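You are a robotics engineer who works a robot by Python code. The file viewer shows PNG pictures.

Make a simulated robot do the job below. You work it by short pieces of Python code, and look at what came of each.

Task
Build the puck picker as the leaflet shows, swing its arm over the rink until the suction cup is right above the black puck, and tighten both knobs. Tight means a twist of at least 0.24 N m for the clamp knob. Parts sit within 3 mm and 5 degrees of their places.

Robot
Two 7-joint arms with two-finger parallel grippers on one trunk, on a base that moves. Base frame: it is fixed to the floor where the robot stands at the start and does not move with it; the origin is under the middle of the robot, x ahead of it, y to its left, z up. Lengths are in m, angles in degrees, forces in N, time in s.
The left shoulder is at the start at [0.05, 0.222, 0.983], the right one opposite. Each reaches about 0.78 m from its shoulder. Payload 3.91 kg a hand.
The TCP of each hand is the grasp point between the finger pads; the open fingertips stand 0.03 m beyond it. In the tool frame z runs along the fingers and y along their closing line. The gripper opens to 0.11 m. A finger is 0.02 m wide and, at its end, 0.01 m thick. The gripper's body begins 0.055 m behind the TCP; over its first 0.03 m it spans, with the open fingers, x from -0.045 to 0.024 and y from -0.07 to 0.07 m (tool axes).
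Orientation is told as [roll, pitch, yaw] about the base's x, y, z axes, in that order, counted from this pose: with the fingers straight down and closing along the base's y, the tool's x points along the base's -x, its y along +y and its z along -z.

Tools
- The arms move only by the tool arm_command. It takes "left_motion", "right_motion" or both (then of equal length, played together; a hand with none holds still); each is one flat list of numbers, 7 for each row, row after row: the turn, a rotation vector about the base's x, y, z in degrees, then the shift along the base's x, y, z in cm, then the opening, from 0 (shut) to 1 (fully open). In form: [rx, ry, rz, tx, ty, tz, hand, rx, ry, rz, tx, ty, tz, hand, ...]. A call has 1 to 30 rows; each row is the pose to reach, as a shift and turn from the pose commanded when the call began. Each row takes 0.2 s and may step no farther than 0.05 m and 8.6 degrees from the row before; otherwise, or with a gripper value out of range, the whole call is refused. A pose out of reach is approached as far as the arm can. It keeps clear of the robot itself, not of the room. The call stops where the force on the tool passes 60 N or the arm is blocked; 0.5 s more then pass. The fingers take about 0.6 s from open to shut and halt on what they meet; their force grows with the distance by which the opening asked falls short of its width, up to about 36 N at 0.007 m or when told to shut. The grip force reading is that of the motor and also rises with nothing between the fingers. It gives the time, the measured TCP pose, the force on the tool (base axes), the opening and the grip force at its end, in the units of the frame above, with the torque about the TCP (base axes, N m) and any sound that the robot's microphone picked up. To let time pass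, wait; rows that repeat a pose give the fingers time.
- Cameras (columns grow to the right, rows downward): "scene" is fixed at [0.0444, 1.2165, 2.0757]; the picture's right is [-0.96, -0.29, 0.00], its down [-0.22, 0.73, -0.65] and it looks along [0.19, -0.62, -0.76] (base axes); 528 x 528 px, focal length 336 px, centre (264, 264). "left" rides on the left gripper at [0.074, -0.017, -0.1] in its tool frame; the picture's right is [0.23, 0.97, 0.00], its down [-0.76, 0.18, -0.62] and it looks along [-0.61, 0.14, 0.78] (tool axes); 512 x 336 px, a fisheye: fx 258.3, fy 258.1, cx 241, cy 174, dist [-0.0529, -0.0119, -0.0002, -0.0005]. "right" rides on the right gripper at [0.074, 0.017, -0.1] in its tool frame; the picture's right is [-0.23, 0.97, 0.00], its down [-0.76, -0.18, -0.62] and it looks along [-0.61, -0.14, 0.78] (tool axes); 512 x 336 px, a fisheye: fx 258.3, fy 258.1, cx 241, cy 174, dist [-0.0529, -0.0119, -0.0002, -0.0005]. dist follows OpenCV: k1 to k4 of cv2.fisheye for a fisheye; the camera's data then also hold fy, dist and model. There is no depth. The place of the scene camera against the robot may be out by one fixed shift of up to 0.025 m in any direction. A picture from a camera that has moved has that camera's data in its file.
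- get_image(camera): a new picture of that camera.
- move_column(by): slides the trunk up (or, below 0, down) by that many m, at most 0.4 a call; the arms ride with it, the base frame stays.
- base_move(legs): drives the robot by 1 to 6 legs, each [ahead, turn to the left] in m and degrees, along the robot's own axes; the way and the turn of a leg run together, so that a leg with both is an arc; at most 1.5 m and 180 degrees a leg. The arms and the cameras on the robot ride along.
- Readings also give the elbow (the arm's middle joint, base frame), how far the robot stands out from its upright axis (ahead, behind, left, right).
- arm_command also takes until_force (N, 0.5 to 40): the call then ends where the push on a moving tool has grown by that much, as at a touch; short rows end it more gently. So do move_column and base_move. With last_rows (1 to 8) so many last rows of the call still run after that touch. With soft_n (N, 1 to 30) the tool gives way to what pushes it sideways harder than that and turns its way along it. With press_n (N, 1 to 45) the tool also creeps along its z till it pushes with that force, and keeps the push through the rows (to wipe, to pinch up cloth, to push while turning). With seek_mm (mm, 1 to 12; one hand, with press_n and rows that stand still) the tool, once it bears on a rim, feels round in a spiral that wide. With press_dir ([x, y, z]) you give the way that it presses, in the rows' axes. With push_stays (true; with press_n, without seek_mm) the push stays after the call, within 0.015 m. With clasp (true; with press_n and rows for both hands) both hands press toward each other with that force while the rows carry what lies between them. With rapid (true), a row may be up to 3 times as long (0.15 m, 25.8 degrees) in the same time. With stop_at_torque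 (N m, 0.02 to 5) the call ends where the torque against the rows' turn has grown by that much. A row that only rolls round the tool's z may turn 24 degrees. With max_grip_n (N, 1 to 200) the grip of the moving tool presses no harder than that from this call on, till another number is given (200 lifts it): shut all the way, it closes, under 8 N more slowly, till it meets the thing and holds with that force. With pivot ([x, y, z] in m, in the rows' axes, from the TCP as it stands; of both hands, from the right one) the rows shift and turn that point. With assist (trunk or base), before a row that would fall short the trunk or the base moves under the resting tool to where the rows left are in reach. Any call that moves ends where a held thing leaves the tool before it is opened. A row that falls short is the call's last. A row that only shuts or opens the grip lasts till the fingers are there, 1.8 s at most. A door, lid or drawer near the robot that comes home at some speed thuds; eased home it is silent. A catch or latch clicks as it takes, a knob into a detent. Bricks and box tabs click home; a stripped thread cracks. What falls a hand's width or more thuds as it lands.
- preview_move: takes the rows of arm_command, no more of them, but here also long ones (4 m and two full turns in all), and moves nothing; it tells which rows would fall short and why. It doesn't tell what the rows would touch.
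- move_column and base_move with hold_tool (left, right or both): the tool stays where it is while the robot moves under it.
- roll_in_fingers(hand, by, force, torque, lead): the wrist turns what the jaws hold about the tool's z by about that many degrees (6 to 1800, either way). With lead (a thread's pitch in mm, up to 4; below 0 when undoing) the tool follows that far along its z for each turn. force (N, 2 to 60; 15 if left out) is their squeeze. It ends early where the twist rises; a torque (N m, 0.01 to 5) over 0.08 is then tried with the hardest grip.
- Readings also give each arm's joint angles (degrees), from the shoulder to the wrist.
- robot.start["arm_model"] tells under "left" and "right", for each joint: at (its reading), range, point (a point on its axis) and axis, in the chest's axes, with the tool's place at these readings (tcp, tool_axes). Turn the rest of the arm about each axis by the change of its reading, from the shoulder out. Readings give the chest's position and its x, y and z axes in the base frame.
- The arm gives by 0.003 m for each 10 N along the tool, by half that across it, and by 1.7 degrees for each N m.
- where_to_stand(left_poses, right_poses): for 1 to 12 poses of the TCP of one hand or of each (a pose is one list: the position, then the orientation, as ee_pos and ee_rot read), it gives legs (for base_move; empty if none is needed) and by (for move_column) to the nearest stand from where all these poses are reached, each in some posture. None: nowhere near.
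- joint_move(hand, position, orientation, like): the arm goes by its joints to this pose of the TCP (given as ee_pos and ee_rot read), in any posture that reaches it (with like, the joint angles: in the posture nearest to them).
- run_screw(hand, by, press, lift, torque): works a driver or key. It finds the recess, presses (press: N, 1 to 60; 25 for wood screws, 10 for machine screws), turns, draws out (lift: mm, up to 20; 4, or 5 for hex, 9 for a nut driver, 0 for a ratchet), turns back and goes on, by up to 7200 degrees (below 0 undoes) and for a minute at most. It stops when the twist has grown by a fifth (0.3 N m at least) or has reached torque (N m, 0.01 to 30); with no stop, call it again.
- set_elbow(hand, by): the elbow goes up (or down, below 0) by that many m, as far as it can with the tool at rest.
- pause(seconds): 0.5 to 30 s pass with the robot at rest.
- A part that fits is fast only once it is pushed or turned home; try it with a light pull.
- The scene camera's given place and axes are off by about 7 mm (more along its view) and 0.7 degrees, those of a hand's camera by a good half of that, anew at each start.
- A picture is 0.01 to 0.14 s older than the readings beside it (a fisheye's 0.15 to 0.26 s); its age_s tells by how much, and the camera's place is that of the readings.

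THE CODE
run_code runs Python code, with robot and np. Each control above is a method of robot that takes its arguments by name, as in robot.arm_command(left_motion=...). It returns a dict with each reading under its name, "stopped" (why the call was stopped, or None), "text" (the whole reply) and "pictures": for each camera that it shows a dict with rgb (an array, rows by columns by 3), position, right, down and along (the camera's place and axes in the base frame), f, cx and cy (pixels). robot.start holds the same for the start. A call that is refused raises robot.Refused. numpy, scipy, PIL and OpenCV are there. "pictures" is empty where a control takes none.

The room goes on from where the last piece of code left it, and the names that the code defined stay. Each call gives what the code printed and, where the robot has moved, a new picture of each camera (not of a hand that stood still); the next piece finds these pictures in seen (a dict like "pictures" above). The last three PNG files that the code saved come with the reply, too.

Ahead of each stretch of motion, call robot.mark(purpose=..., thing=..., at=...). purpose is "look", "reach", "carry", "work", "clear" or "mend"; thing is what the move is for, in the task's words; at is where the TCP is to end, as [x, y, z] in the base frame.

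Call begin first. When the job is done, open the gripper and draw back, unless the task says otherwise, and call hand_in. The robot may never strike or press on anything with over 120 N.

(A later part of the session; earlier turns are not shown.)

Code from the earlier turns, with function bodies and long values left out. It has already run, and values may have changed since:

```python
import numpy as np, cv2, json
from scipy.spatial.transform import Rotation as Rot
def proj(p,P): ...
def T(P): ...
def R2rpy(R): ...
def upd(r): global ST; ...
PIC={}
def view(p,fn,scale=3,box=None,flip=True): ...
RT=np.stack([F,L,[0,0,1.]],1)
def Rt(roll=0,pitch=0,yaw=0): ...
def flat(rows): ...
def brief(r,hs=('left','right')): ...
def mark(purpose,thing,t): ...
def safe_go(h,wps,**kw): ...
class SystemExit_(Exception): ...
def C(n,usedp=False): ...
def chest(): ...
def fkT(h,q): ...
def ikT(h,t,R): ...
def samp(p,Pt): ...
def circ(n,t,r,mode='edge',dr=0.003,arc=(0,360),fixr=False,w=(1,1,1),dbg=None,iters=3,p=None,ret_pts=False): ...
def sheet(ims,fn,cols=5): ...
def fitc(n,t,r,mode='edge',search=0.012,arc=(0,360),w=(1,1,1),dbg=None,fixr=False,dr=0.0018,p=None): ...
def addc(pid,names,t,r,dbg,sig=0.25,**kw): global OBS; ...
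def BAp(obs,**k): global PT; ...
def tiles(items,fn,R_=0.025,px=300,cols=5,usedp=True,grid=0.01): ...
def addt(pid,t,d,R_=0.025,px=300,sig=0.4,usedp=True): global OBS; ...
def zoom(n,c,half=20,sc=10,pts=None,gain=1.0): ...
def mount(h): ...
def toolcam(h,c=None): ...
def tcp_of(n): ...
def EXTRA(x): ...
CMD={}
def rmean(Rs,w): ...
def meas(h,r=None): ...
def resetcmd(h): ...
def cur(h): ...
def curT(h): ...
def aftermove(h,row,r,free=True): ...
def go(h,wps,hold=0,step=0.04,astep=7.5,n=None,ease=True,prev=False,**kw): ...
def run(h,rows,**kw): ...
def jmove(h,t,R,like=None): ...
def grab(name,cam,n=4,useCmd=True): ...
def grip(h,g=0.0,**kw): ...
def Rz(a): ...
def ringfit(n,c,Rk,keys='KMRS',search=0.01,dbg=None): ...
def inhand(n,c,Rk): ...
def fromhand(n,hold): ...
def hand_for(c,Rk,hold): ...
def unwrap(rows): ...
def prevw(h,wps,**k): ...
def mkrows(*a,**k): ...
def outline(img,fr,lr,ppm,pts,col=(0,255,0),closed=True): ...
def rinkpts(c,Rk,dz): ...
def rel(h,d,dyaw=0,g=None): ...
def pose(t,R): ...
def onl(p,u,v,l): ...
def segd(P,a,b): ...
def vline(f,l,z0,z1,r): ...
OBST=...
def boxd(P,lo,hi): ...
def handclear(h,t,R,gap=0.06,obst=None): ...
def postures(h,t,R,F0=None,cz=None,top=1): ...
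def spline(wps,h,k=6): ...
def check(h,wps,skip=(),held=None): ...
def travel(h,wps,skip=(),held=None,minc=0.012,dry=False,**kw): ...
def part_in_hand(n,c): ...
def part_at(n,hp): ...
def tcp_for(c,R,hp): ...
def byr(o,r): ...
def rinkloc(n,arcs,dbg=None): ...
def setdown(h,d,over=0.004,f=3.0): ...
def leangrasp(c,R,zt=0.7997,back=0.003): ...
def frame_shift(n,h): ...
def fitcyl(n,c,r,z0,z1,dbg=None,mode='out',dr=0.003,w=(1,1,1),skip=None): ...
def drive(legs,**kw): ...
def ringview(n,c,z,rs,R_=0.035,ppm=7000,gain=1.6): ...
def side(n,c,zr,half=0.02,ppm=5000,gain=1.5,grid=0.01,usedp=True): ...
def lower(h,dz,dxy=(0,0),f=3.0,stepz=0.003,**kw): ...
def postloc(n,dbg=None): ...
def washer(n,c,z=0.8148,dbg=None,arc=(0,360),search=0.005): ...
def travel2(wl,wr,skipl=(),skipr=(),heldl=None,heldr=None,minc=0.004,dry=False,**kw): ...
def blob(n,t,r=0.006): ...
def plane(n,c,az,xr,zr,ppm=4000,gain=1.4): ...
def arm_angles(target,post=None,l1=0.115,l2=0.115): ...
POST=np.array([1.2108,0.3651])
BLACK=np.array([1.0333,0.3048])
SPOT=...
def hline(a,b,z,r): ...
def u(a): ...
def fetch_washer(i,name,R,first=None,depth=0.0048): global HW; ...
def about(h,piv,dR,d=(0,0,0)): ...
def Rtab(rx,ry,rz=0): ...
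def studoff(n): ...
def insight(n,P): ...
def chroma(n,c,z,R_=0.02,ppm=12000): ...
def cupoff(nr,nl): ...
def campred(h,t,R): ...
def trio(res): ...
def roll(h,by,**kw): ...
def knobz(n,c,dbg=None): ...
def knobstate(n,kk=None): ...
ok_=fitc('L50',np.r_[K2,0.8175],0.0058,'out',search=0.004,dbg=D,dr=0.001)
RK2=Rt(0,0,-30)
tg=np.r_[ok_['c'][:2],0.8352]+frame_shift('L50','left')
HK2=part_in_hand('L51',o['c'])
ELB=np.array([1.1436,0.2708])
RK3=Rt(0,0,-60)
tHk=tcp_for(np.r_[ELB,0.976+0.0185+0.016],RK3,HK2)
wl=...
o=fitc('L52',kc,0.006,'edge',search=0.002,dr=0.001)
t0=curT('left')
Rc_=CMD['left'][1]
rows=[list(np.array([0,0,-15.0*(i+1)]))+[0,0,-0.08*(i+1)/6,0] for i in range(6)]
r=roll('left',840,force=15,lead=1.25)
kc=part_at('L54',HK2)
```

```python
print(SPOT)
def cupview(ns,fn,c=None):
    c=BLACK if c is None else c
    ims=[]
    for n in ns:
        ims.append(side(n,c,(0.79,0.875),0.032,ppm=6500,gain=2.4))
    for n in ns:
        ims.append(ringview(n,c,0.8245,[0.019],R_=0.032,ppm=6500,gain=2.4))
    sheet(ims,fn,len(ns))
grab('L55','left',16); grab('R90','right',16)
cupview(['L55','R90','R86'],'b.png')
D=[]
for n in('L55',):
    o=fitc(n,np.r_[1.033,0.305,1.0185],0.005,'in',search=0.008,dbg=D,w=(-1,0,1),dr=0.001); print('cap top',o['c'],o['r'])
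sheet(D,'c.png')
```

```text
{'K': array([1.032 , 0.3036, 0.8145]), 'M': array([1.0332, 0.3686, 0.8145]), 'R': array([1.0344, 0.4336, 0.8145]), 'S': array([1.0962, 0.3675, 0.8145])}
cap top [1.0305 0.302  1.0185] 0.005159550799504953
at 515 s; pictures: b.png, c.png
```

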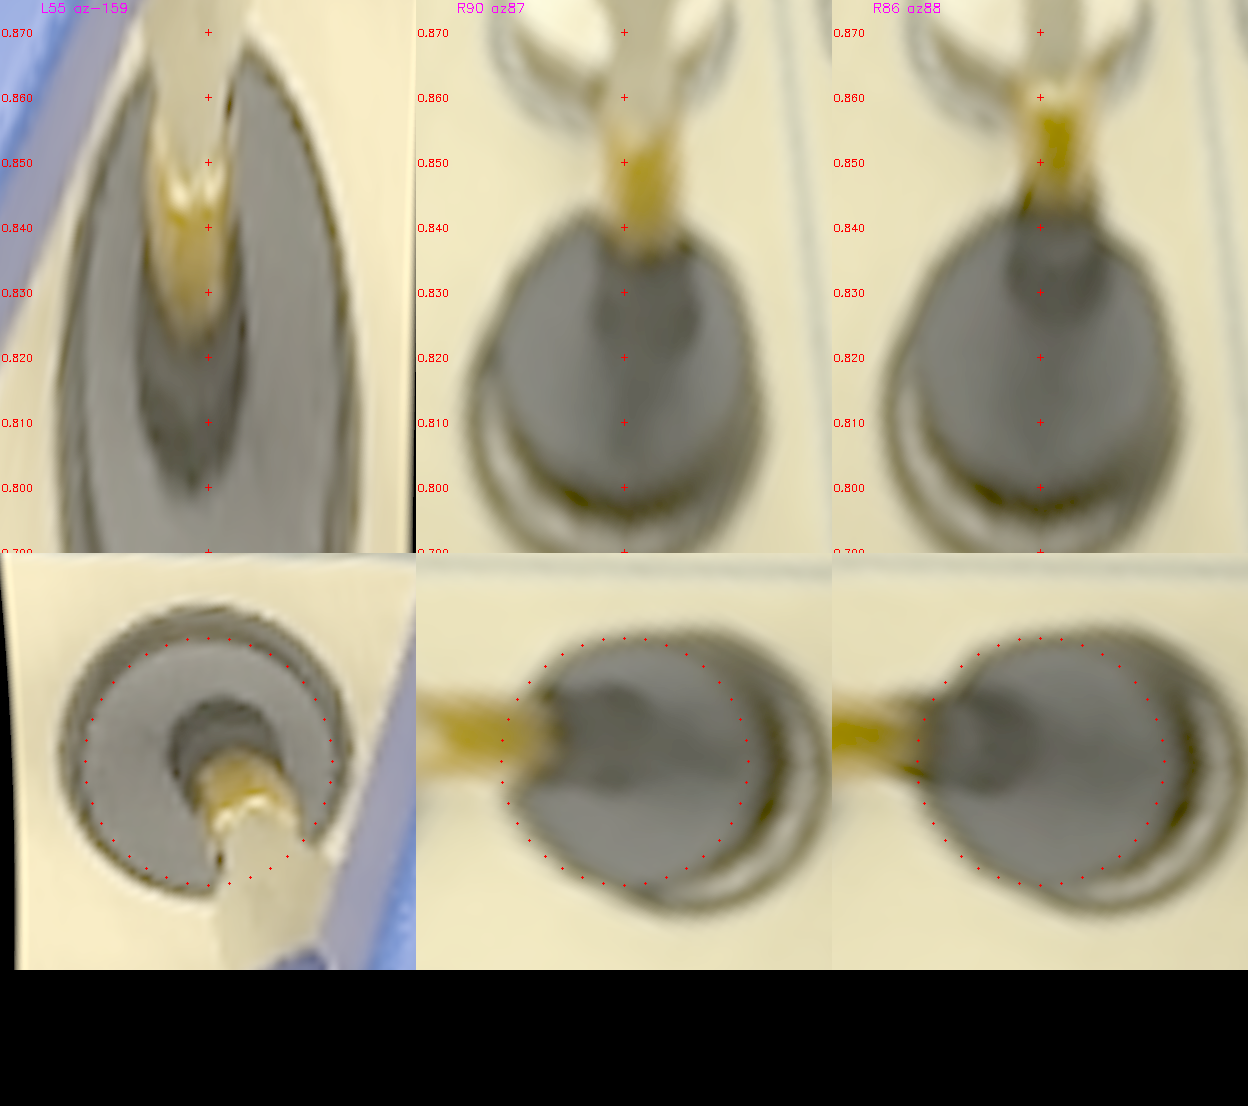

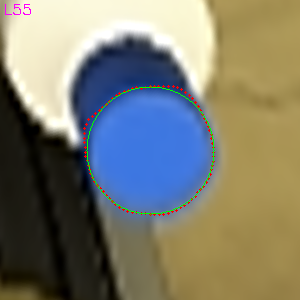

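```python
def yawof(h): return R2rpy(RT.T@CMD[h][1])[2]
def stroke(h,deg,g,dz=0.0,rate=20.0,dxy=(0,0),level=False,hold=0,**kw):
    n=int(np.ceil(abs(deg)/rate)); Rc_=CMD[h][1]; rows=[]
    Rl=Rt(0,0,yawof(h))@Rc_.T if level else np.eye(3); rl=Rot.from_matrix(Rl).as_rotvec()
    for i in range(1,n+1):
        s=i/n; Rr=Rz(deg*s)@Rot.from_rotvec(rl*s).as_matrix(); d_=RT@np.array([dxy[0]*s,dxy[1]*s,dz*s])*100
        rows.append(list(Rot.from_matrix(Rr).as_rotvec(degrees=True))+list(d_)+[g])
    rows=unwrap(rows); rows+=[rows[-1]]*hold
    t=robot.preview_move(**{h+'_motion':flat(rows)})['text']
    if 'every row is in reach' not in t: print('NOT RUN',t); raise SystemExit_('reach')
    return run(h,rows,**kw)
mark('work','knob',curT('left')-[0,0,0.002])
r=upd(robot.set_elbow(hand='left',by=0.15)); brief(r,('left',)); resetcmd('left'); print(curT('left'),T(r['left_elbow']))
grab('L56','left',6); kc=part_at('L56',HK2)
o=fitc('L56',np.r_[kc[:2],0.986],0.006,'edge',search=0.003,dr=0.001); dxy=o['c'][:2]-PIC['L56']['tcp'][:2]; print('knob-tcp',dxy)
assert np.linalg.norm(dxy)<0.004
r=stroke('left',75,0.42,dxy=dxy,level=True,rate=8.3 if False else 19)
grip('left',0)
r=stroke('left',-220,0,dz=-0.0007,rate=15,stop_at_torque=0.08)
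print(r['stopped'],yawof('left'),T(r['left_elbow']))
```

```text
left T [1.1449 0.2703 1.0031] rpy [ -0.6  -0.2 -89.9] F [0.7 0.8 0.3] M [-0.01  0.02  0.01] gap 0.0491 gf 0.1 q [114.1, -2.1, -102.4, 81.3, 116.7, -81.6, -10.9]
  > stops so far: 1
[1.1448 0.2695 1.0026] [1.0752 0.5464 1.2267]
knob-tcp [0.     0.0004]
left T [1.1447 0.2718 1.004 ] rpy [ -0.1   0.1 -14.7] F [ 0.2  0.3 -0.5] M [0. 0. 0.] gap 0.046 gf 0.1 q [122.3, -4.3, -111.8, 82.0, 127.0, -74.1, 60.0]
  > left joints allow a turn about the tool's z of: [240.0, -130.0]
  > stops so far: 1
   cmd [1.1445 0.2706 1.0027] [ -0.05   0.07 -14.87]
left T [1.1443 0.2713 1.0041] rpy [ -0.2   0.1 -14.6] F [ 0.9 -0.4 -0.4] M [-0.03 -0.03 -0.02] gap 0.0314 gf 36.0 q [122.2, -4.4, -111.8, 81.8, 126.9, -74.1, 60.1]
  > left joints allow a turn about the tool's z of: [240.0, -130.0]
  > stops so far: 1
   cmd [1.1445 0.2707 1.0028] [ -0.1    0.07 -14.78]
left T [1.1439 0.2705 1.0038] rpy [ -0.2   0.2 125.1] F [0.  0.1 0.2] M [-0.   -0.06  0.03] gap 0.0314 gf 36.2 q [103.7, -0.7, -90.3, 82.3, 103.4, -91.3, -151.6]
  > left joints allow a turn about the tool's z of: [20.0, -350.0]
  > stops so far: 1
   cmd [1.1444 0.2708 1.0023] [ -0.12   0.12 125.18]
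None 125.18473991176143 [1.0915 0.5545 1.1792]
at 522 s; pictures: scene, left
```

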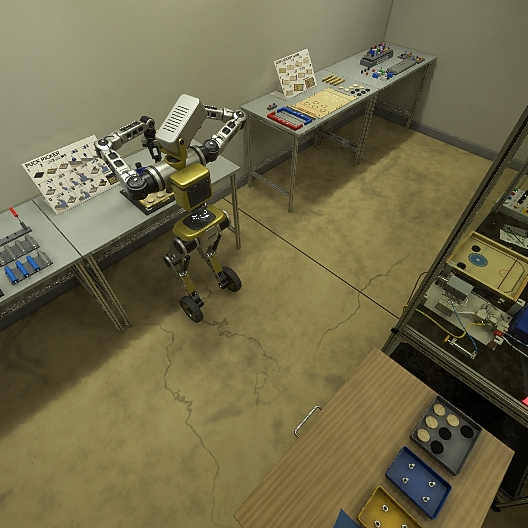

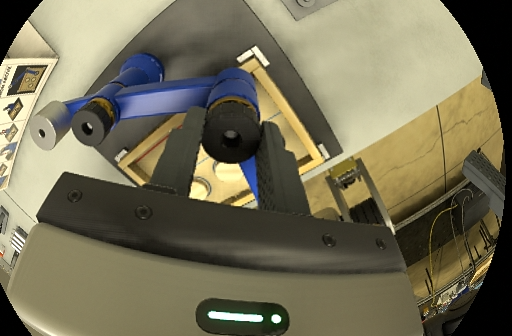

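```python
grip('left',0.40)
r=stroke('left',220,0.40,rate=22)
grip('left',0)
r=stroke('left',-220,0,dz=-0.0007,rate=12,stop_at_torque=0.08)
print(r['stopped'],yawof('left'),T(r['left_elbow']))
grab('R91','right',8)
sheet([side(n,(1.1445,0.2705),(0.92,1.02),0.03,ppm=6000,gain=2) for n in('R89','R91')]+[side(n,(1.033,0.3075),(0.79,1.03),0.04,ppm=2500,gain=1.8) for n in('R89','R91')],'b.png')
```

```text
left T [1.1439 0.2704 1.0038] rpy [ -0.2   0.2 125. ] F [-0.9 -0.8  0.3] M [0.01 0.02 0.01] gap 0.0447 gf 0.1 q [103.7, -0.7, -90.3, 82.3, 103.4, -91.3, -151.6]
  > left joints allow a turn about the tool's z of: [20.0, -350.0]
  > stops so far: 1
   cmd [1.1443 0.2708 1.0024] [ -0.13   0.16 125.15]
left T [1.1455 0.271  1.0024] rpy [  0.1   0.  -14.8] F [-0.3  0.4 -0.1] M [-0.01  0.    0.  ] gap 0.0447 gf 0.2 q [121.7, -4.3, -111.4, 81.9, 126.0, -74.4, 60.4]
  > left joints allow a turn about the tool's z of: [240.0, -130.0]
  > stops so far: 1
   cmd [1.1445 0.2707 1.0022] [ -0.1    0.12 -14.85]
left T [1.1454 0.2707 1.0026] rpy [  0.1   0.  -14.8] F [-0.9 -0.4  0.8] M [-0.   -0.01 -0.05] gap 0.0318 gf 35.2 q [121.6, -4.3, -111.3, 81.8, 126.0, -74.4, 60.4]
  > left joints allow a turn about the tool's z of: [240.0, -130.0]
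  > stops so far: 1
   cmd [1.1447 0.2707 1.0021] [ -0.08   0.1  -14.84]
left T [1.1441 0.2708 1.0016] rpy [ -0.1   0.1 124.9] F [-0.4 -0.   0.3] M [-0.01 -0.02  0.  ] gap 0.0318 gf 36.3 q [102.9, -0.7, -89.6, 82.3, 102.7, -91.9, -151.5]
  > left joints allow a turn about the tool's z of: [20.0, -350.0]
  > stops so far: 1
   cmd [1.1446 0.2707 1.0014] [ -0.08   0.1  125.13]
None 125.13139353189057 [1.0897 0.5549 1.1782]
at 531 s; pictures: scene, b.png
```

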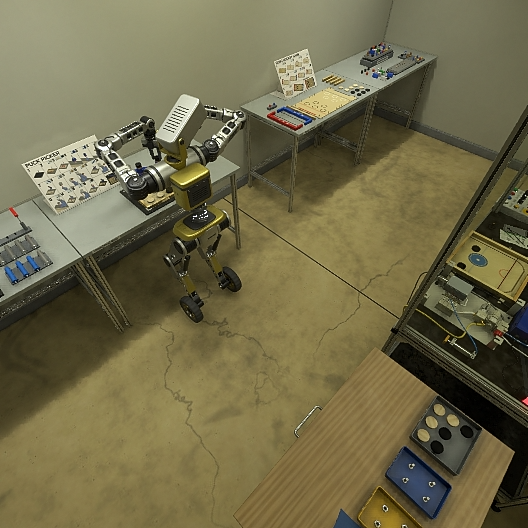

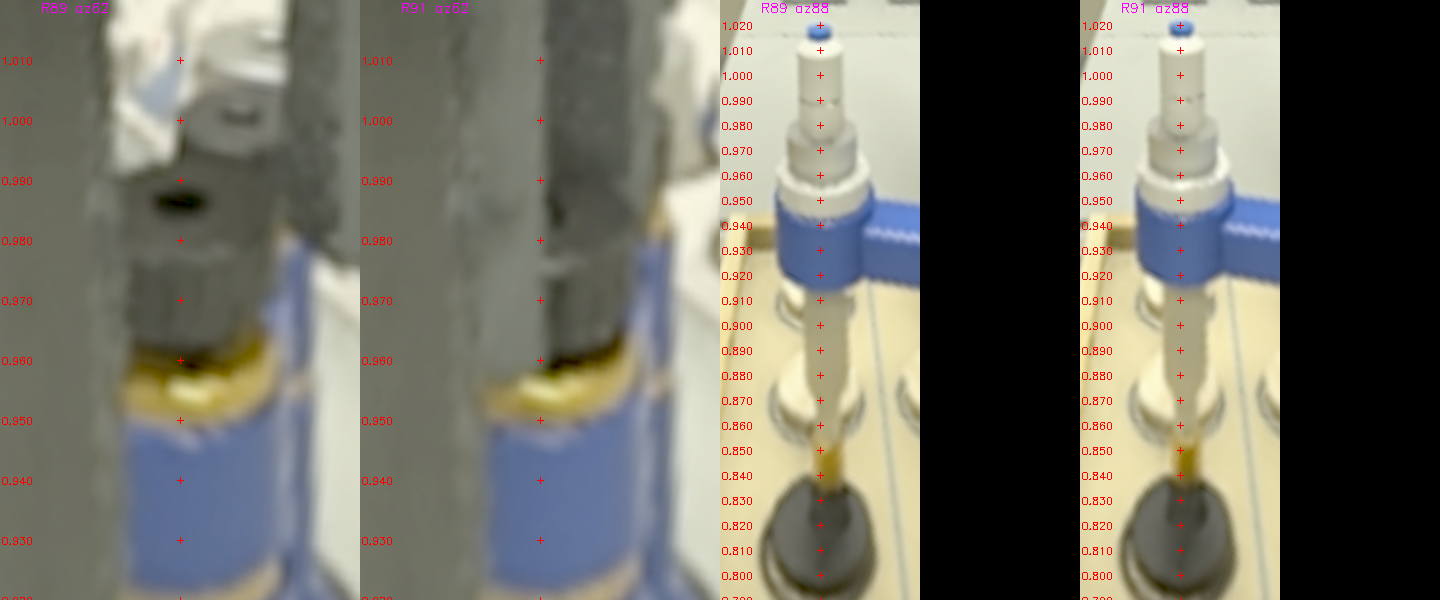

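```python
grip('left',0.40)
r=stroke('left',200,0.40,rate=22)
grip('left',0)
y0=yawof('left')
r=stroke('left',-200,0,dz=-0.0006,rate=8,stop_at_torque=0.07)
print(r['stopped'],y0,yawof('left'),T(r['left_elbow']))
grab('R92','right',8)
sheet([side(n,(1.1445,0.2705),(0.92,1.02),0.03,ppm=6000,gain=2) for n in('R91','R92')]+[side(n,(1.033,0.3075),(0.79,1.03),0.04,ppm=2500,gain=1.8) for n in('R91','R92')],'b.png')
```

```text
left T [1.1442 0.2707 1.0019] rpy [  0.    0.1 125. ] F [-0.5  0.4  0.1] M [-0.01 -0.02  0.01] gap 0.044 gf 0.1 q [102.9, -0.8, -89.5, 82.1, 102.7, -92.0, -151.5]
  > left joints allow a turn about the tool's z of: [20.0, -350.0]
  > stops so far: 1
   cmd [1.1446 0.2708 1.0015] [ -0.06   0.1  125.12]
left T [1.1444 0.2706 1.0021] rpy [  0.1   0.1 -34.5] F [-0.1  0.6  0.5] M [0.   0.   0.01] gap 0.044 gf 0.0 q [118.5, -3.3, -107.8, 81.9, 121.8, -77.2, 42.7]
  > left joints allow a turn about the tool's z of: [220.0, -150.0]
  > stops so far: 1
   cmd [1.1446 0.2708 1.0014] [ -0.03   0.11 -34.83]
left T [1.1442 0.2704 1.0021] rpy [  0.1   0.1 -34.8] F [-0.8 -0.2  0. ] M [-0.   -0.01  0.  ] gap 0.0324 gf 35.8 q [118.4, -3.3, -107.7, 81.9, 121.6, -77.3, 42.5]
  > left joints allow a turn about the tool's z of: [220.0, -150.0]
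  > stops so far: 1
   cmd [1.1445 0.2708 1.0014] [ -0.01   0.11 -34.82]
STOPPED: stopped in row 6 (left hand): the torque grew by the amount asked; the commanded pose is now the measured one
left T [1.1441 0.2706 1.0019] rpy [  0.3   0.1 -74.8] F [ 0.3 -0.2  0.1] M [ 0.01 -0.04 -0.09] gap 0.0324 gf 36.3 q [114.7, -2.2, -103.0, 82.0, 116.6, -81.0, 4.7]
  > left joints allow a turn about the tool's z of: [180.0, -190.0]
  > stops so far: 1
  > stopped in row 6 (left hand): the torque grew by the amount asked; the commanded pose is now the measured one
   cmd [1.1443 0.2706 1.0009] [  0.23   0.11 -74.75]
stopped in row 6 (left hand): the torque grew by the amount asked; the commanded pose is now the measured one -34.82048252904057 -74.75020365961126 [1.0729 0.5487 1.2308]
at 538 s; pictures: scene, left, b.png
```

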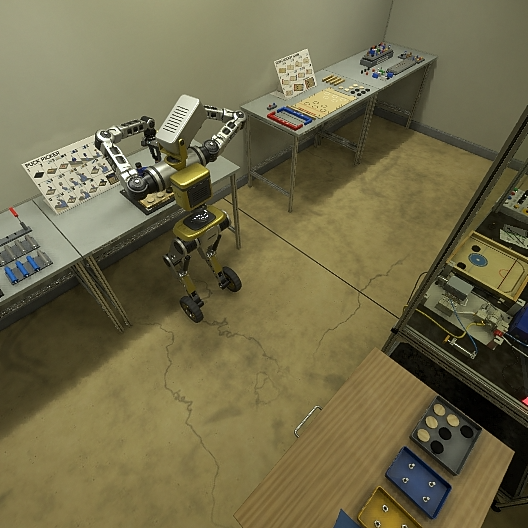

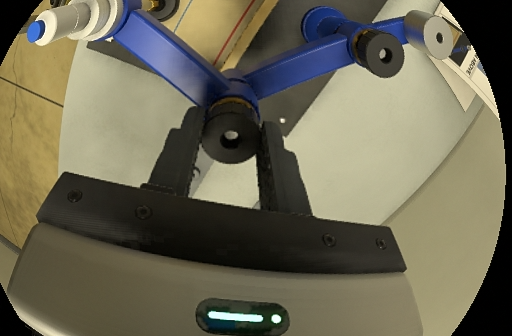

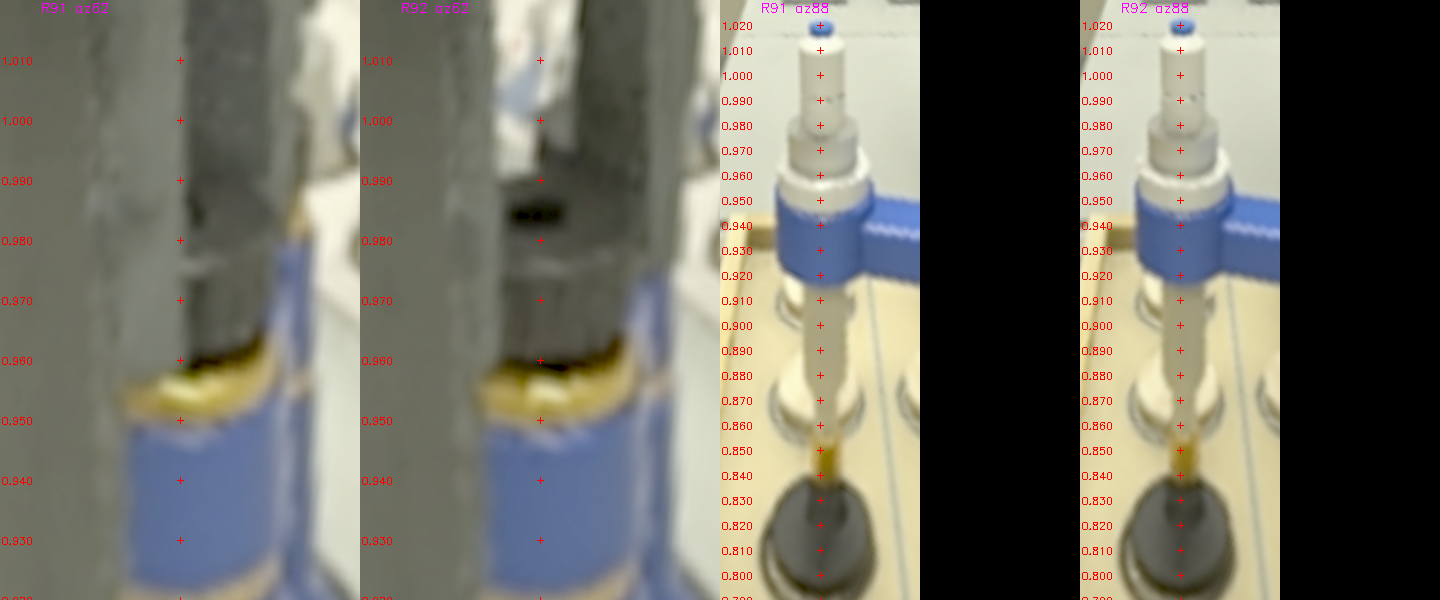

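```python
t0=curT('left'); RP=Rt(0,0,-75); POSTK=np.array([1.2105,0.3642])
mark('clear','knob',t0+[0,0,0.03])
grip('left',0.44)
OBST['epin']=vline(1.1443,0.2706,0.93,0.968,0.017); OBST['post']=vline(POST[0],POST[1],0.86,0.936,0.017)
OBST['quill2']=np.r_[vline(1.032,0.304,0.83,0.975,0.014),vline(1.032,0.304,0.98,1.012,0.009)]
tP=np.r_[POSTK,0.9692]
go('left',[(t0+[0,0,0.026],RP,0.44)],n=2)
mark('reach','knob',tP)
travel('left',[(np.r_[POSTK+[-0.01,-0.014],1.02],RP,0.44),(tP+[0,0,0.012],RP,0.44)],minc=0.003,hold=2,skip=('stack','uarm'))
grab('L57','left',6); grab('R93','right',16)
o=fitc('L57',np.r_[POSTK,0.9525],0.006,'edge',search=0.003,dr=0.001); print(o['c'],o['r'])
cupview(['R90','R93'],'b.png')
RS=Rt(0,0,-17); tS=np.r_[1.0325,0.3035,0.976]
print(postures('right',tS,RS)); print(handclear('right',tS,RS,gap=0.055))
```

```text
left T [1.1441 0.2706 1.002 ] rpy [  0.3   0.1 -74.8] F [ 1.2  1.1 -0.6] M [0.03 0.01 0.02] gap 0.0489 gf 0.1 q [114.7, -2.2, -103.0, 82.0, 116.6, -81.0, 4.7]
  > left joints allow a turn about the tool's z of: [180.0, -190.0]
  > stops so far: 1
   cmd [1.1442 0.2706 1.001 ] [  0.23   0.11 -74.75]
left T [1.1444 0.27   1.0286] rpy [  0.2   0.1 -74.7] F [1.5 0.5 0. ] M [-0.01 -0.03  0.  ] gap 0.0489 gf 0.1 q [116.5, -2.0, -100.6, 80.2, 118.1, -84.3, 3.8]
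  > left joints allow a turn about the tool's z of: [180.0, -190.0]
  > stops so far: 1
   cmd [1.1444 0.2704 1.0274] [  0.06   0.04 -74.91]
clearance {'post': ('fing', 0.011, [1.21, 0.36, 0.98]), 'epin': ('fing', 0.011, [1.16, 0.29, 1.03]), 'cwt': ('fing', 0.022, [1.21, 0.36, 0.98]), 'farm': ('fing', 0.029, [1.16, 0.29, 1.03])}
left T [1.2099 0.3645 0.9813] rpy [ -0.3  -0.1 -74.8] F [-0.4 -0.4  0. ] M [-0.    0.03 -0.01] gap 0.0489 gf 0.0 q [111.2, 11.6, -107.2, 82.7, 112.8, -80.7, -8.4]
  > left joints allow a turn about the tool's z of: [160.0, -200.0]
  > stops so far: 1
   cmd [1.2105 0.3643 0.9809] [ -0.08  -0.02 -74.95]
[1.2104 0.3646 0.9525] 0.005891006024622232
{'margin': 16, 'n': 21, 'q': [149, 11, -130, 128, 137, -47, 92], 'elbow': [0.96, 0.09, 1.35], 'fore': {'quill': 0.47, 'post': 0.24, 'stack': 0.284, 'uarm': 0.23, 'epin': 0.173, 'cwt': 0.285, 'farm': 0.16, 'quill2': 0.105}}
{'quill': ('body', 0.378), 'post': ('body', 0.132), 'stack': ('fing', 0.15), 'uarm': ('fing', 0.1), 'epin': ('body', 0.078), 'cwt': ('body', 0.177), 'farm': ('fing', 0.007), 'quill2': ('body', 0.01)}
at 541 s; pictures: scene, left, b.png
```

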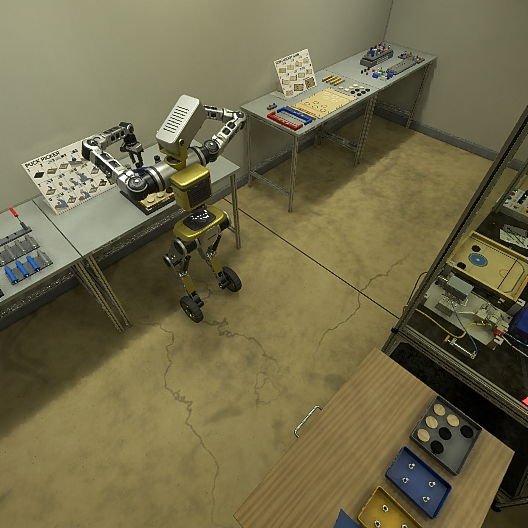

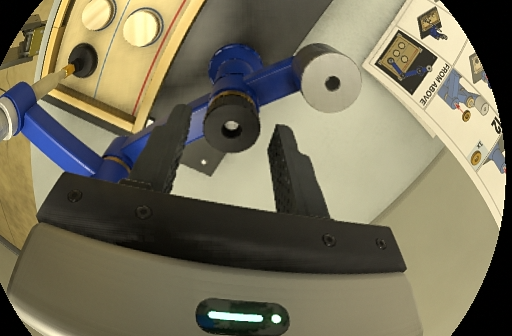

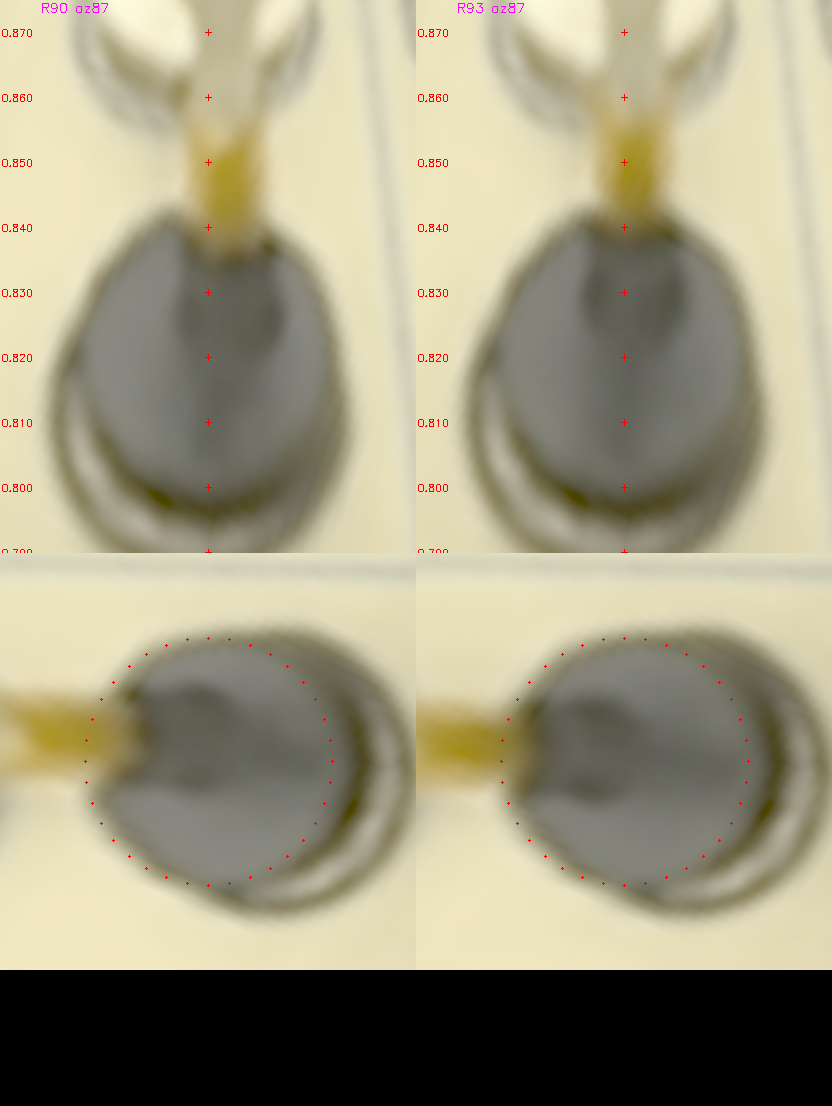

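```python
def cupmeas(ns,show=True):
    A_=[];b_=[];D=[]
    for n in ns:
        p=dict(C(n)); p['rgb']=(255*(np.asarray(p['rgb'],float)/255)**(1/2.2)).astype(np.float32)
        cam=T(p['position']); az=np.degrees(np.arctan2(*(cam[:2]-BLACK[:2])[::-1]))
        op=circ(n,np.r_[BLACK[:2],0.8245],0.0195,'out',0.003,[(az+95,az+140),(az-140,az-95)],False,(1,1,1),None,p=p)
        op2=circ(n,op['c'],0.0195,'out',0.002,[(az+95,az+140),(az-140,az-95)],True,(1,1,1),None,p=p)
        v=(op2['c']-cam); k=v[:2]/-v[2]
        best=None
        for da in np.arange(-0.005,0.0051,0.001):
            for db in np.arange(-0.005,0.0051,0.001):
                c0=op2['c'][:2]+k*0.006+[da,db]; a=np.radians(np.arange(az-105,az+105,6.)); U=np.stack([np.cos(a),np.sin(a)],1)
                P=np.zeros((len(a),2,3)); P[...,2]=0.8245; P[:,0,:2]=c0+U*0.0073; P[:,1,:2]=c0+U*0.0095
                I=samp(p,P).mean(2); s=np.mean(np.minimum(I[:,1]-I[:,0],15))
                if best is None or s>best[0]: best=(s,c0)
        oc_=circ(n,np.r_[best[1],0.8245],0.0083,'out',0.0015,(az-105,az+105),True,(1,1,1),None,p=p)
        d_=(oc_['c']-op2['c'])[:2]; print(n,'puck',op2['c'][:2],'free r',op['r'].round(4),'cup-puck apparent mm',(d_*1000).round(2),'k',k.round(2))
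        A_+=[[1,0,k[0]],[0,1,k[1]]]; b_+=list(d_)
        R_=0.03;ppm=7000;c=op2['c']; im=ringview(n,c,0.8245,[0.0195],R_=R_,ppm=ppm,gain=2.4)
        for a in np.radians(np.arange(0,360,15)): cv2.circle(im,(int(round((R_-d_[1]+0.0083*np.cos(a))*ppm)),int(round((R_-d_[0]+0.0083*np.sin(a))*ppm))),1,(0,255,0),-1)
        D.append(im)
    if show: sheet(D,'b.png')
    if len(ns)>1:
        s=np.linalg.lstsq(np.array(A_),np.array(b_),rcond=None); print('cup-puck (F,L,height) mm',(s[0]*1000).round(2),'res',np.sqrt(s[1])*1000); return s[0]
grab('L58','left',16)
cupmeas(['L55','R90'],False)
off=cupmeas(['L58','R93'])
```

```text
L55 puck [1.0335 0.3026] free r 0.0225 cup-puck apparent mm [1.51 0.04] k [-0.35 -0.14]
R90 puck [1.0332 0.304 ] free r 0.0201 cup-puck apparent mm [3.65 3.04] k [0.03 0.92]
cup-puck (F,L,height) mm [3.09 0.31 3.15] res [0.6924]
L58 puck [1.0324 0.3049] free r 0.0221 cup-puck apparent mm [-0.5  -2.69] k [-0.57 -0.48]
R93 puck [1.0332 0.3041] free r 0.0199 cup-puck apparent mm [1.74 4.9 ] k [0.03 0.92]
cup-puck (F,L,height) mm [ 1.99 -0.02  5.14] res [0.6533]
at 541 s; pictures: b.png
```

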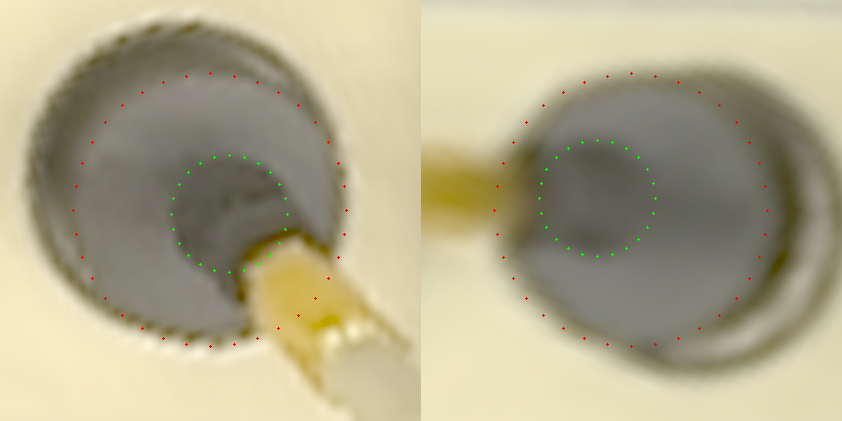

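```python
for n in('R81','R84','R85','R86','R87','R88','R90','R91','R92','R93'):
    cupmeas([n],False)
    o=fitc(n,np.r_[1.032,0.305,1.0195],0.005,'in',search=0.008,w=(-1,0,1),dr=0.001); print('      cap top',o['c'][:2],o['uv'].round(2))
```

```text
R81 puck [1.0333 0.3044] free r 0.0202 cup-puck apparent mm [4.61 7.79] k [0.03 0.92]
      cap top [1.032  0.3053] [388.94 186.31]
R84 puck [1.0333 0.3045] free r 0.0202 cup-puck apparent mm [4.62 7.7 ] k [0.03 0.92]
      cap top [1.032  0.3053] [388.94 186.28]
R85 puck [1.0334 0.3045] free r 0.0202 cup-puck apparent mm [ 2.63 10.05] k [0.03 0.92]
      cap top [1.0325 0.313 ] [389.44 188.57]
R86 puck [1.0331 0.3041] free r 0.0203 cup-puck apparent mm [3.25 9.09] k [0.03 0.92]
      cap top [1.0328 0.3116] [388.91 188.46]
R87 puck [1.0331 0.3043] free r 0.02 cup-puck apparent mm [3.16 9.01] k [0.03 0.92]
      cap top [1.0325 0.3106] [389.15 188.27]
R88 puck [1.033  0.3041] free r 0.02 cup-puck apparent mm [3.46 7.68] k [0.03 0.92]
      cap top [1.0321 0.3086] [389.15 187.66]
R90 puck [1.0332 0.304 ] free r 0.0201 cup-puck apparent mm [3.65 3.04] k [0.03 0.92]
      cap top [1.0325 0.303 ] [388.24 186.21]
R91 puck [1.0332 0.3041] free r 0.0199 cup-puck apparent mm [2.48 4.34] k [0.03 0.92]
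      cap top [1.0336 0.3078] [388.06 187.9 ]
R92 puck [1.0331 0.3041] free r 0.0199 cup-puck apparent mm [1.66 5.44] k [0.03 0.92]
      cap top [1.034  0.3096] [387.87 188.53]
R93 puck [1.0332 0.3041] free r 0.0199 cup-puck apparent mm [1.74 4.9 ] k [0.03 0.92]
      cap top [1.0341 0.3096] [387.79 188.5 ]
at 541 s; pictures: none, as the robot has not moved
```

```python
tg=np.r_[1.2104,0.3646,0.9692]+frame_shift('L57','left')
mark('work','knob',tg)
go('left',[(tg,RP,0.40)],n=2)
r=grip('left',0)
y0=yawof('left'); m0=r['left_moment'][2]
r=stroke('left',-105,0,dz=-0.0003,rate=5,stop_at_torque=0.32)
print(r['stopped'],m0,y0,yawof('left'))
grab('L59','left',16); grab('R94','right',16); off=cupmeas(['R94'])
```

```text
left T [1.2095 0.3648 0.9709] rpy [ -0.2  -0.1 -74.8] F [0.4 0.2 0.4] M [ 0.02 -0.04  0.  ] gap 0.0444 gf 0.3 q [110.2, 11.8, -107.7, 83.6, 111.7, -79.7, -7.9]
  > left joints allow a turn about the tool's z of: [160.0, -200.0]
  > stops so far: 1
   cmd [1.2102 0.3645 0.9696] [ -0.05  -0.01 -74.95]
left T [1.21   0.3648 0.971 ] rpy [ -0.2  -0.1 -75.1] F [0.2 0.2 0. ] M [ 0.01  0.   -0.03] gap 0.0325 gf 36.5 q [110.1, 11.8, -107.6, 83.4, 111.7, -79.8, -8.2]
  > left joints allow a turn about the tool's z of: [160.0, -200.0]
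  > stops so far: 1
   cmd [1.2102 0.3646 0.9697] [ -0.08  -0.03 -74.97]
STOPPED: stopped in row 16 (left hand): the torque grew by the amount asked; the commanded pose is now the measured one
left T [1.2111 0.364  0.9701] rpy [  -0.2    0.  -150.7] F [0.  0.  0.3] M [ 0.03 -0.03 -0.18] gap 0.0325 gf 35.7 q [105.4, 12.6, -101.1, 83.1, 105.9, -84.7, -82.2]
  > left joints allow a turn about the tool's z of: [90.0, -280.0]
  > stops so far: 1
  > stopped in row 16 (left hand): the torque grew by the amount asked; the commanded pose is now the measured one
   cmd [1.2107 0.3645 0.97  ] [  -0.18    0.02 -150.71]
stopped in row 16 (left hand): the torque grew by the amount asked; the commanded pose is now the measured one -0.03 -74.97132555769801 -150.71383860718112
R94 puck [1.0332 0.3041] free r 0.02 cup-puck apparent mm [-0.3  10.18] k [0.03 0.92]
at 550 s; pictures: scene, left, b.png
```

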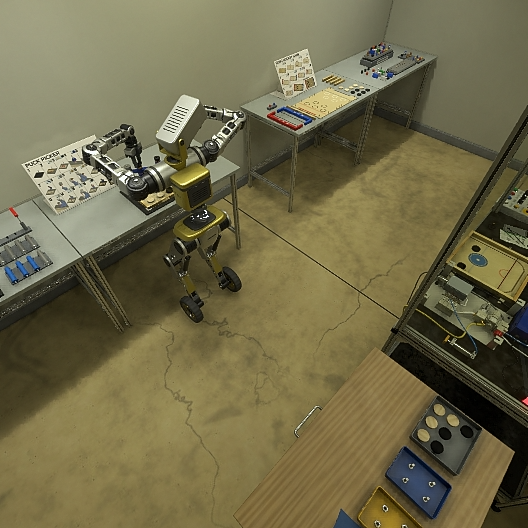

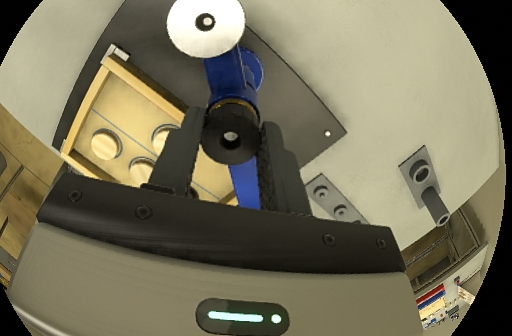

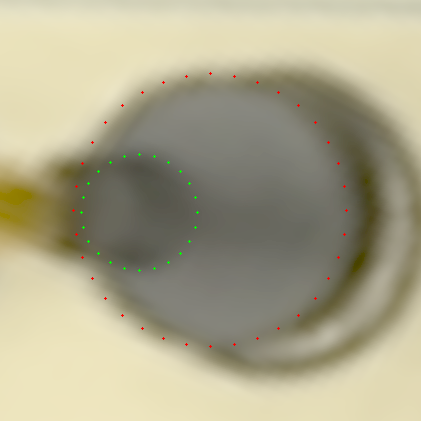

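```python
sheet([side(n,(1.1443,0.2706),(0.90,1.01),0.03,ppm=5000,gain=1.8) for n in('R93','R94')]+[side(n,(1.033,0.305),(0.80,1.03),0.035,ppm=2400,gain=1.8) for n in('R93','R94')],'b.png')
for n in('R93','R94'):
    o=fitc(n,np.r_[1.033,0.305,1.0225],0.005,'in',search=0.010,w=(-1,0,1),dr=0.001); print(n,'cap top',o['c'][:2],o['uv'].round(2))
for n in('L57','L58','L59'):
    o=fitc(n,np.r_[1.251,0.4185,0.943],0.02,'edge',search=0.004); k_=fitc(n,np.r_[1.2105,0.3645,0.9525],0.006,'edge',search=0.003,dr=0.001)
    v=o['c']-k_['c']; print(n,'cwt',o['c'],o['r'].round(5),'knob',k_['c'],'heading',np.degrees(np.arctan2(v[1],v[0])).round(2))
```

```text
R93 cap top [1.0337 0.3007] [387.81 188.41]
R94 cap top [1.0318 0.305 ] [389.94 189.03]
L57 cwt [1.2496 0.4184 0.943 ] 0.01978 knob [1.2104 0.3646 0.9525] heading 53.88
L58 cwt [1.2496 0.4184 0.943 ] 0.01978 knob [1.2104 0.3646 0.9525] heading 53.89
L59 cwt [1.2497 0.4173 0.943 ] 0.01981 knob [1.2098 0.364  0.9525] heading 53.15
at 550 s; pictures: b.png
```

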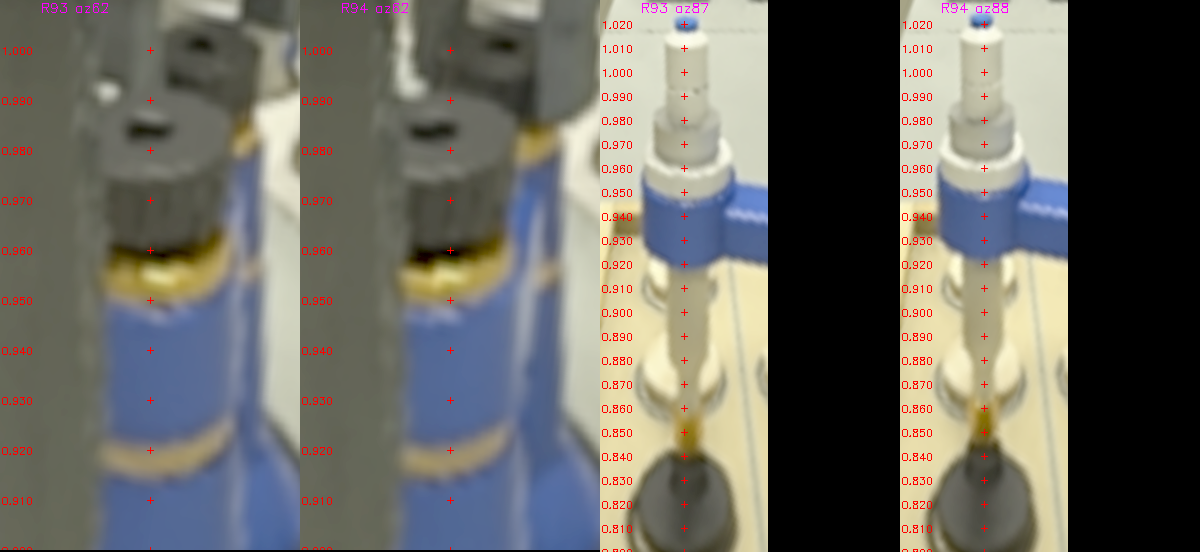

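```python
RINGc=np.array([1.0320,0.3084])
OBST['quill2']=np.r_[vline(*RINGc,0.83,0.975,0.014),vline(*RINGc,0.98,1.014,0.009)]
OBST['farm']=hline((1.142,0.2725),RINGc,0.940,0.015)
for lean in(22,28):
    RS=Rt(0,-lean,-17); zs=(RT.T@RS)[:,2]
    tS=np.r_[RINGc+zs[:2]/-zs[2]*0.008,0.940]-0.0305*zs
    print(lean,tS,postures('right',tS,RS)); print(handclear('right',tS,RS,gap=0.055))
    wr=[(np.array([1.03,0.21,1.085]),Rt(0,-lean,18),0.5),(tS-0.105*zs,RS,0.52),(tS-0.04*zs,RS,0.52)]
    travel('right',wr+[(tS,RS,0.52)],dry=True)
    p_=campred('right',tS,RS); print('puck px',np.ravel(proj(p_,RT@np.r_[BLACK,0.825])).round(),'cam',T(p_['position']))
    # room between the two hands while the left turns the elbow knob
    A=RT.T@RS; g=np.mgrid[0:1:5j,0:1:7j,0:1:6j].reshape(3,-1).T
    pr=np.r_[np.array([-0.045,-0.07,-0.09])+g*[0.069,0.14,0.035],np.array([-0.05,-0.05,-0.23])+g*[0.095,0.1,0.14]]@A.T+tS
    OB={'rh':np.c_[pr,np.zeros(len(pr))]}
    print([(yw,handclear('left',np.r_[1.1443,0.2706,1.001],Rt(0,0,yw),0.045,OB)['rh']) for yw in(-100,-130,-150,-165,-180,-200,-230)])
    print([(yw,handclear('left',np.r_[1.2105,0.3645,0.97],Rt(0,0,yw),0.045,OB)['rh']) for yw in(-75,-110,-150)])
```

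```text
22 [1.0242 0.3108 0.9683] {'margin': 7, 'n': 19, 'q': [161, -5, -126, 137, 117, -38, 124], 'elbow': [0.91, 0.18, 1.38], 'fore': {'quill': 0.52, 'post': 0.274, 'stack': 0.31, 'uarm': 0.255, 'epin': 0.208, 'cwt': 0.317, 'farm': 0.164, 'quill2': 0.104}}
{'quill': ('fing', 0.391), 'post': ('fing', 0.136), 'stack': ('fing', 0.148), 'uarm': ('fing', 0.099), 'epin': ('fing', 0.09), 'cwt': ('fing', 0.185), 'farm': ('fing', 0.012), 'quill2': ('body', 0.007)}
clearance {'farm': ('fing', 0.014, [1.02, 0.31, 0.97]), 'quill2': ('body', 0.007, [1.02, 0.31, 0.97])}
7 every row is in reach
puck px [227.  39.] cam [0.9278 0.3583 1.0333]
[(-100, ('body', 0.039)), (-130, ('body', 0.03)), (-150, ('body', 0.032)), (-165, ('body', 0.037)), (-180, ('body', 0.047)), (-200, ('body', 0.06)), (-230, ('body', 0.036))]
[(-75, ('body', 0.072)), (-110, ('body', 0.069)), (-150, ('body', 0.078))]
28 [1.0224 0.3113 0.9669] {'margin': 6, 'n': 18, 'q': [163, -9, -123, 138, 111, -39, 134], 'elbow': [0.89, 0.2, 1.38], 'fore': {'quill': 0.531, 'post': 0.282, 'stack': 0.317, 'uarm': 0.261, 'epin': 0.217, 'cwt': 0.325, 'farm': 0.164, 'quill2': 0.107}}
{'quill': ('fing', 0.391), 'post': ('fing', 0.136), 'stack': ('fing', 0.148), 'uarm': ('fing', 0.099), 'epin': ('fing', 0.09), 'cwt': ('fing', 0.185), 'farm': ('fing', 0.012), 'quill2': ('body', 0.009)}
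clearance {'farm': ('fing', 0.014, [1.02, 0.31, 0.97]), 'quill2': ('body', 0.009, [1.02, 0.31, 0.97])}
7 right hand would fall short: row 3, 4, 5, 6, 7 (row 3: joint 4 at its end (1 is at the shoulder); short by 0.019 m and 7.0 degrees; another posture of the arm reaches the last pose; with assist the robot looks for a place from which the rows are in reach)
puck px [223.  28.] cam [0.92   0.3606 1.0205]
[(-100, ('body', 0.047)), (-130, ('body', 0.038)), (-150, ('body', 0.04)), (-165, ('body', 0.045)), (-180, ('body', 0.055)), (-200, ('body', 0.069)), (-230, ('body', 0.044))]
[(-75, ('body', 0.081)), (-110, ('body', 0.078)), (-150, ('body', 0.085))]
at 550 s; pictures: scene
```

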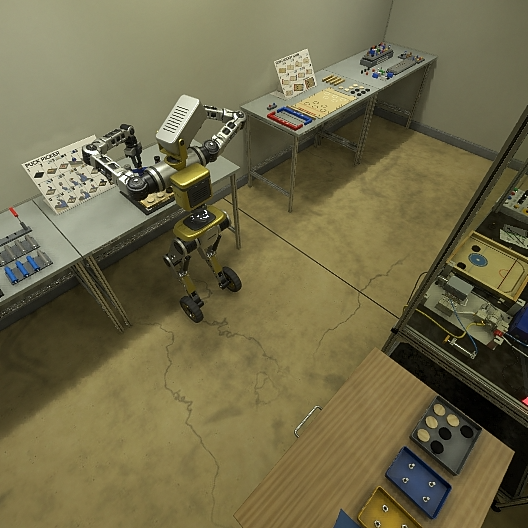

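```python
lean=19; RS=Rt(0,-lean,-23); zs=(RT.T@RS)[:,2]
tS=np.r_[RINGc+zs[:2]/-zs[2]*0.006,0.944]-0.0305*zs
print(tS,postures('right',tS,RS))
A=RT.T@RS; pr=np.r_[np.array([-0.045,-0.07,-0.09])+g*[0.069,0.14,0.035],np.array([-0.05,-0.05,-0.23])+g*[0.095,0.1,0.14]]@A.T+tS
OB={'rh':np.c_[pr,np.zeros(len(pr))]}
print([(yw,handclear('left',np.r_[1.1443,0.2706,1.001],Rt(0,0,yw),0.045,OB)['rh']) for yw in(-100,-130,-150,-165,-180,-200,-230)])
wr=[(np.array([1.045,0.21,1.085]),Rt(0,-15,15),0.5),(tS-0.11*zs+[0.012,0,0],RS,0.52),(tS-0.075*zs+[0.008,0,0],RS,0.52),(tS-0.03*zs,RS,0.52)]
assert travel('right',wr+[(tS,RS,0.52)],dry=True)
mark('reach','forearm',tS)
travel('right',wr,minc=0.005,hold=2)
grab('R95','right',12); view(PIC['R95'],'a.png',2)
D=[]
o=fitc('R95',np.r_[RINGc,0.982],0.0139,'edge',search=0.005,dbg=D); print(o['c'],o['r'])
sheet(D+[side('R95',RINGc,(0.89,1.03),0.03,ppm=4500)],'c.png')
off=cupmeas(['R94','R95'])
```

```text
[1.0248 0.3115 0.9728] {'margin': 10, 'n': 19, 'q': [158, -2, -125, 134, 121, -43, 124], 'elbow': [0.92, 0.16, 1.38], 'fore': {'quill': 0.519, 'post': 0.27, 'stack': 0.308, 'uarm': 0.255, 'epin': 0.206, 'cwt': 0.312, 'farm': 0.169, 'quill2': 0.106}}
[(-100, ('body', 0.032)), (-130, ('body', 0.027)), (-150, ('body', 0.024)), (-165, ('body', 0.029)), (-180, ('body', 0.037)), (-200, ('body', 0.056)), (-230, ('body', 0.035))]
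clearance {'farm': ('fing', 0.014, [1.02, 0.31, 0.97]), 'quill2': ('body', 0.01, [1.02, 0.31, 0.97])}
7 every row is in reach
clearance {'farm': ('fing', 0.029, [1.02, 0.32, 1.0]), 'quill2': ('fing', 0.015, [1.02, 0.32, 1.0])}
right T [1.0154 0.3157 1.0025] rpy [ -0.2 -19.  -23. ] F [-1.   0.8 -0.1] M [0.01 0.   0.02] gap 0.0567 gf 0.1 q [133.4, 13.0, -103.0, 133.1, 108.0, -75.0, 134.9]
  > right joints allow a turn about the tool's z of: [40.0, -310.0]
  > stops so far: 1
   cmd [1.0157 0.3154 1.0013] [ -0.02 -18.99 -23.  ]
[1.0326 0.3089 0.982 ] 0.013961301864741904
R94 puck [1.0332 0.3041] free r 0.02 cup-puck apparent mm [-0.3  10.18] k [0.03 0.92]
R95 puck [1.033  0.3044] free r 0.021 cup-puck apparent mm [2.05 2.89] k [ 0.43 -0.28]
cup-puck (F,L,height) mm [-0.53  4.6   6.06] res [0.0484]
at 553 s; pictures: scene, right, a.png, c.png, b.png
```

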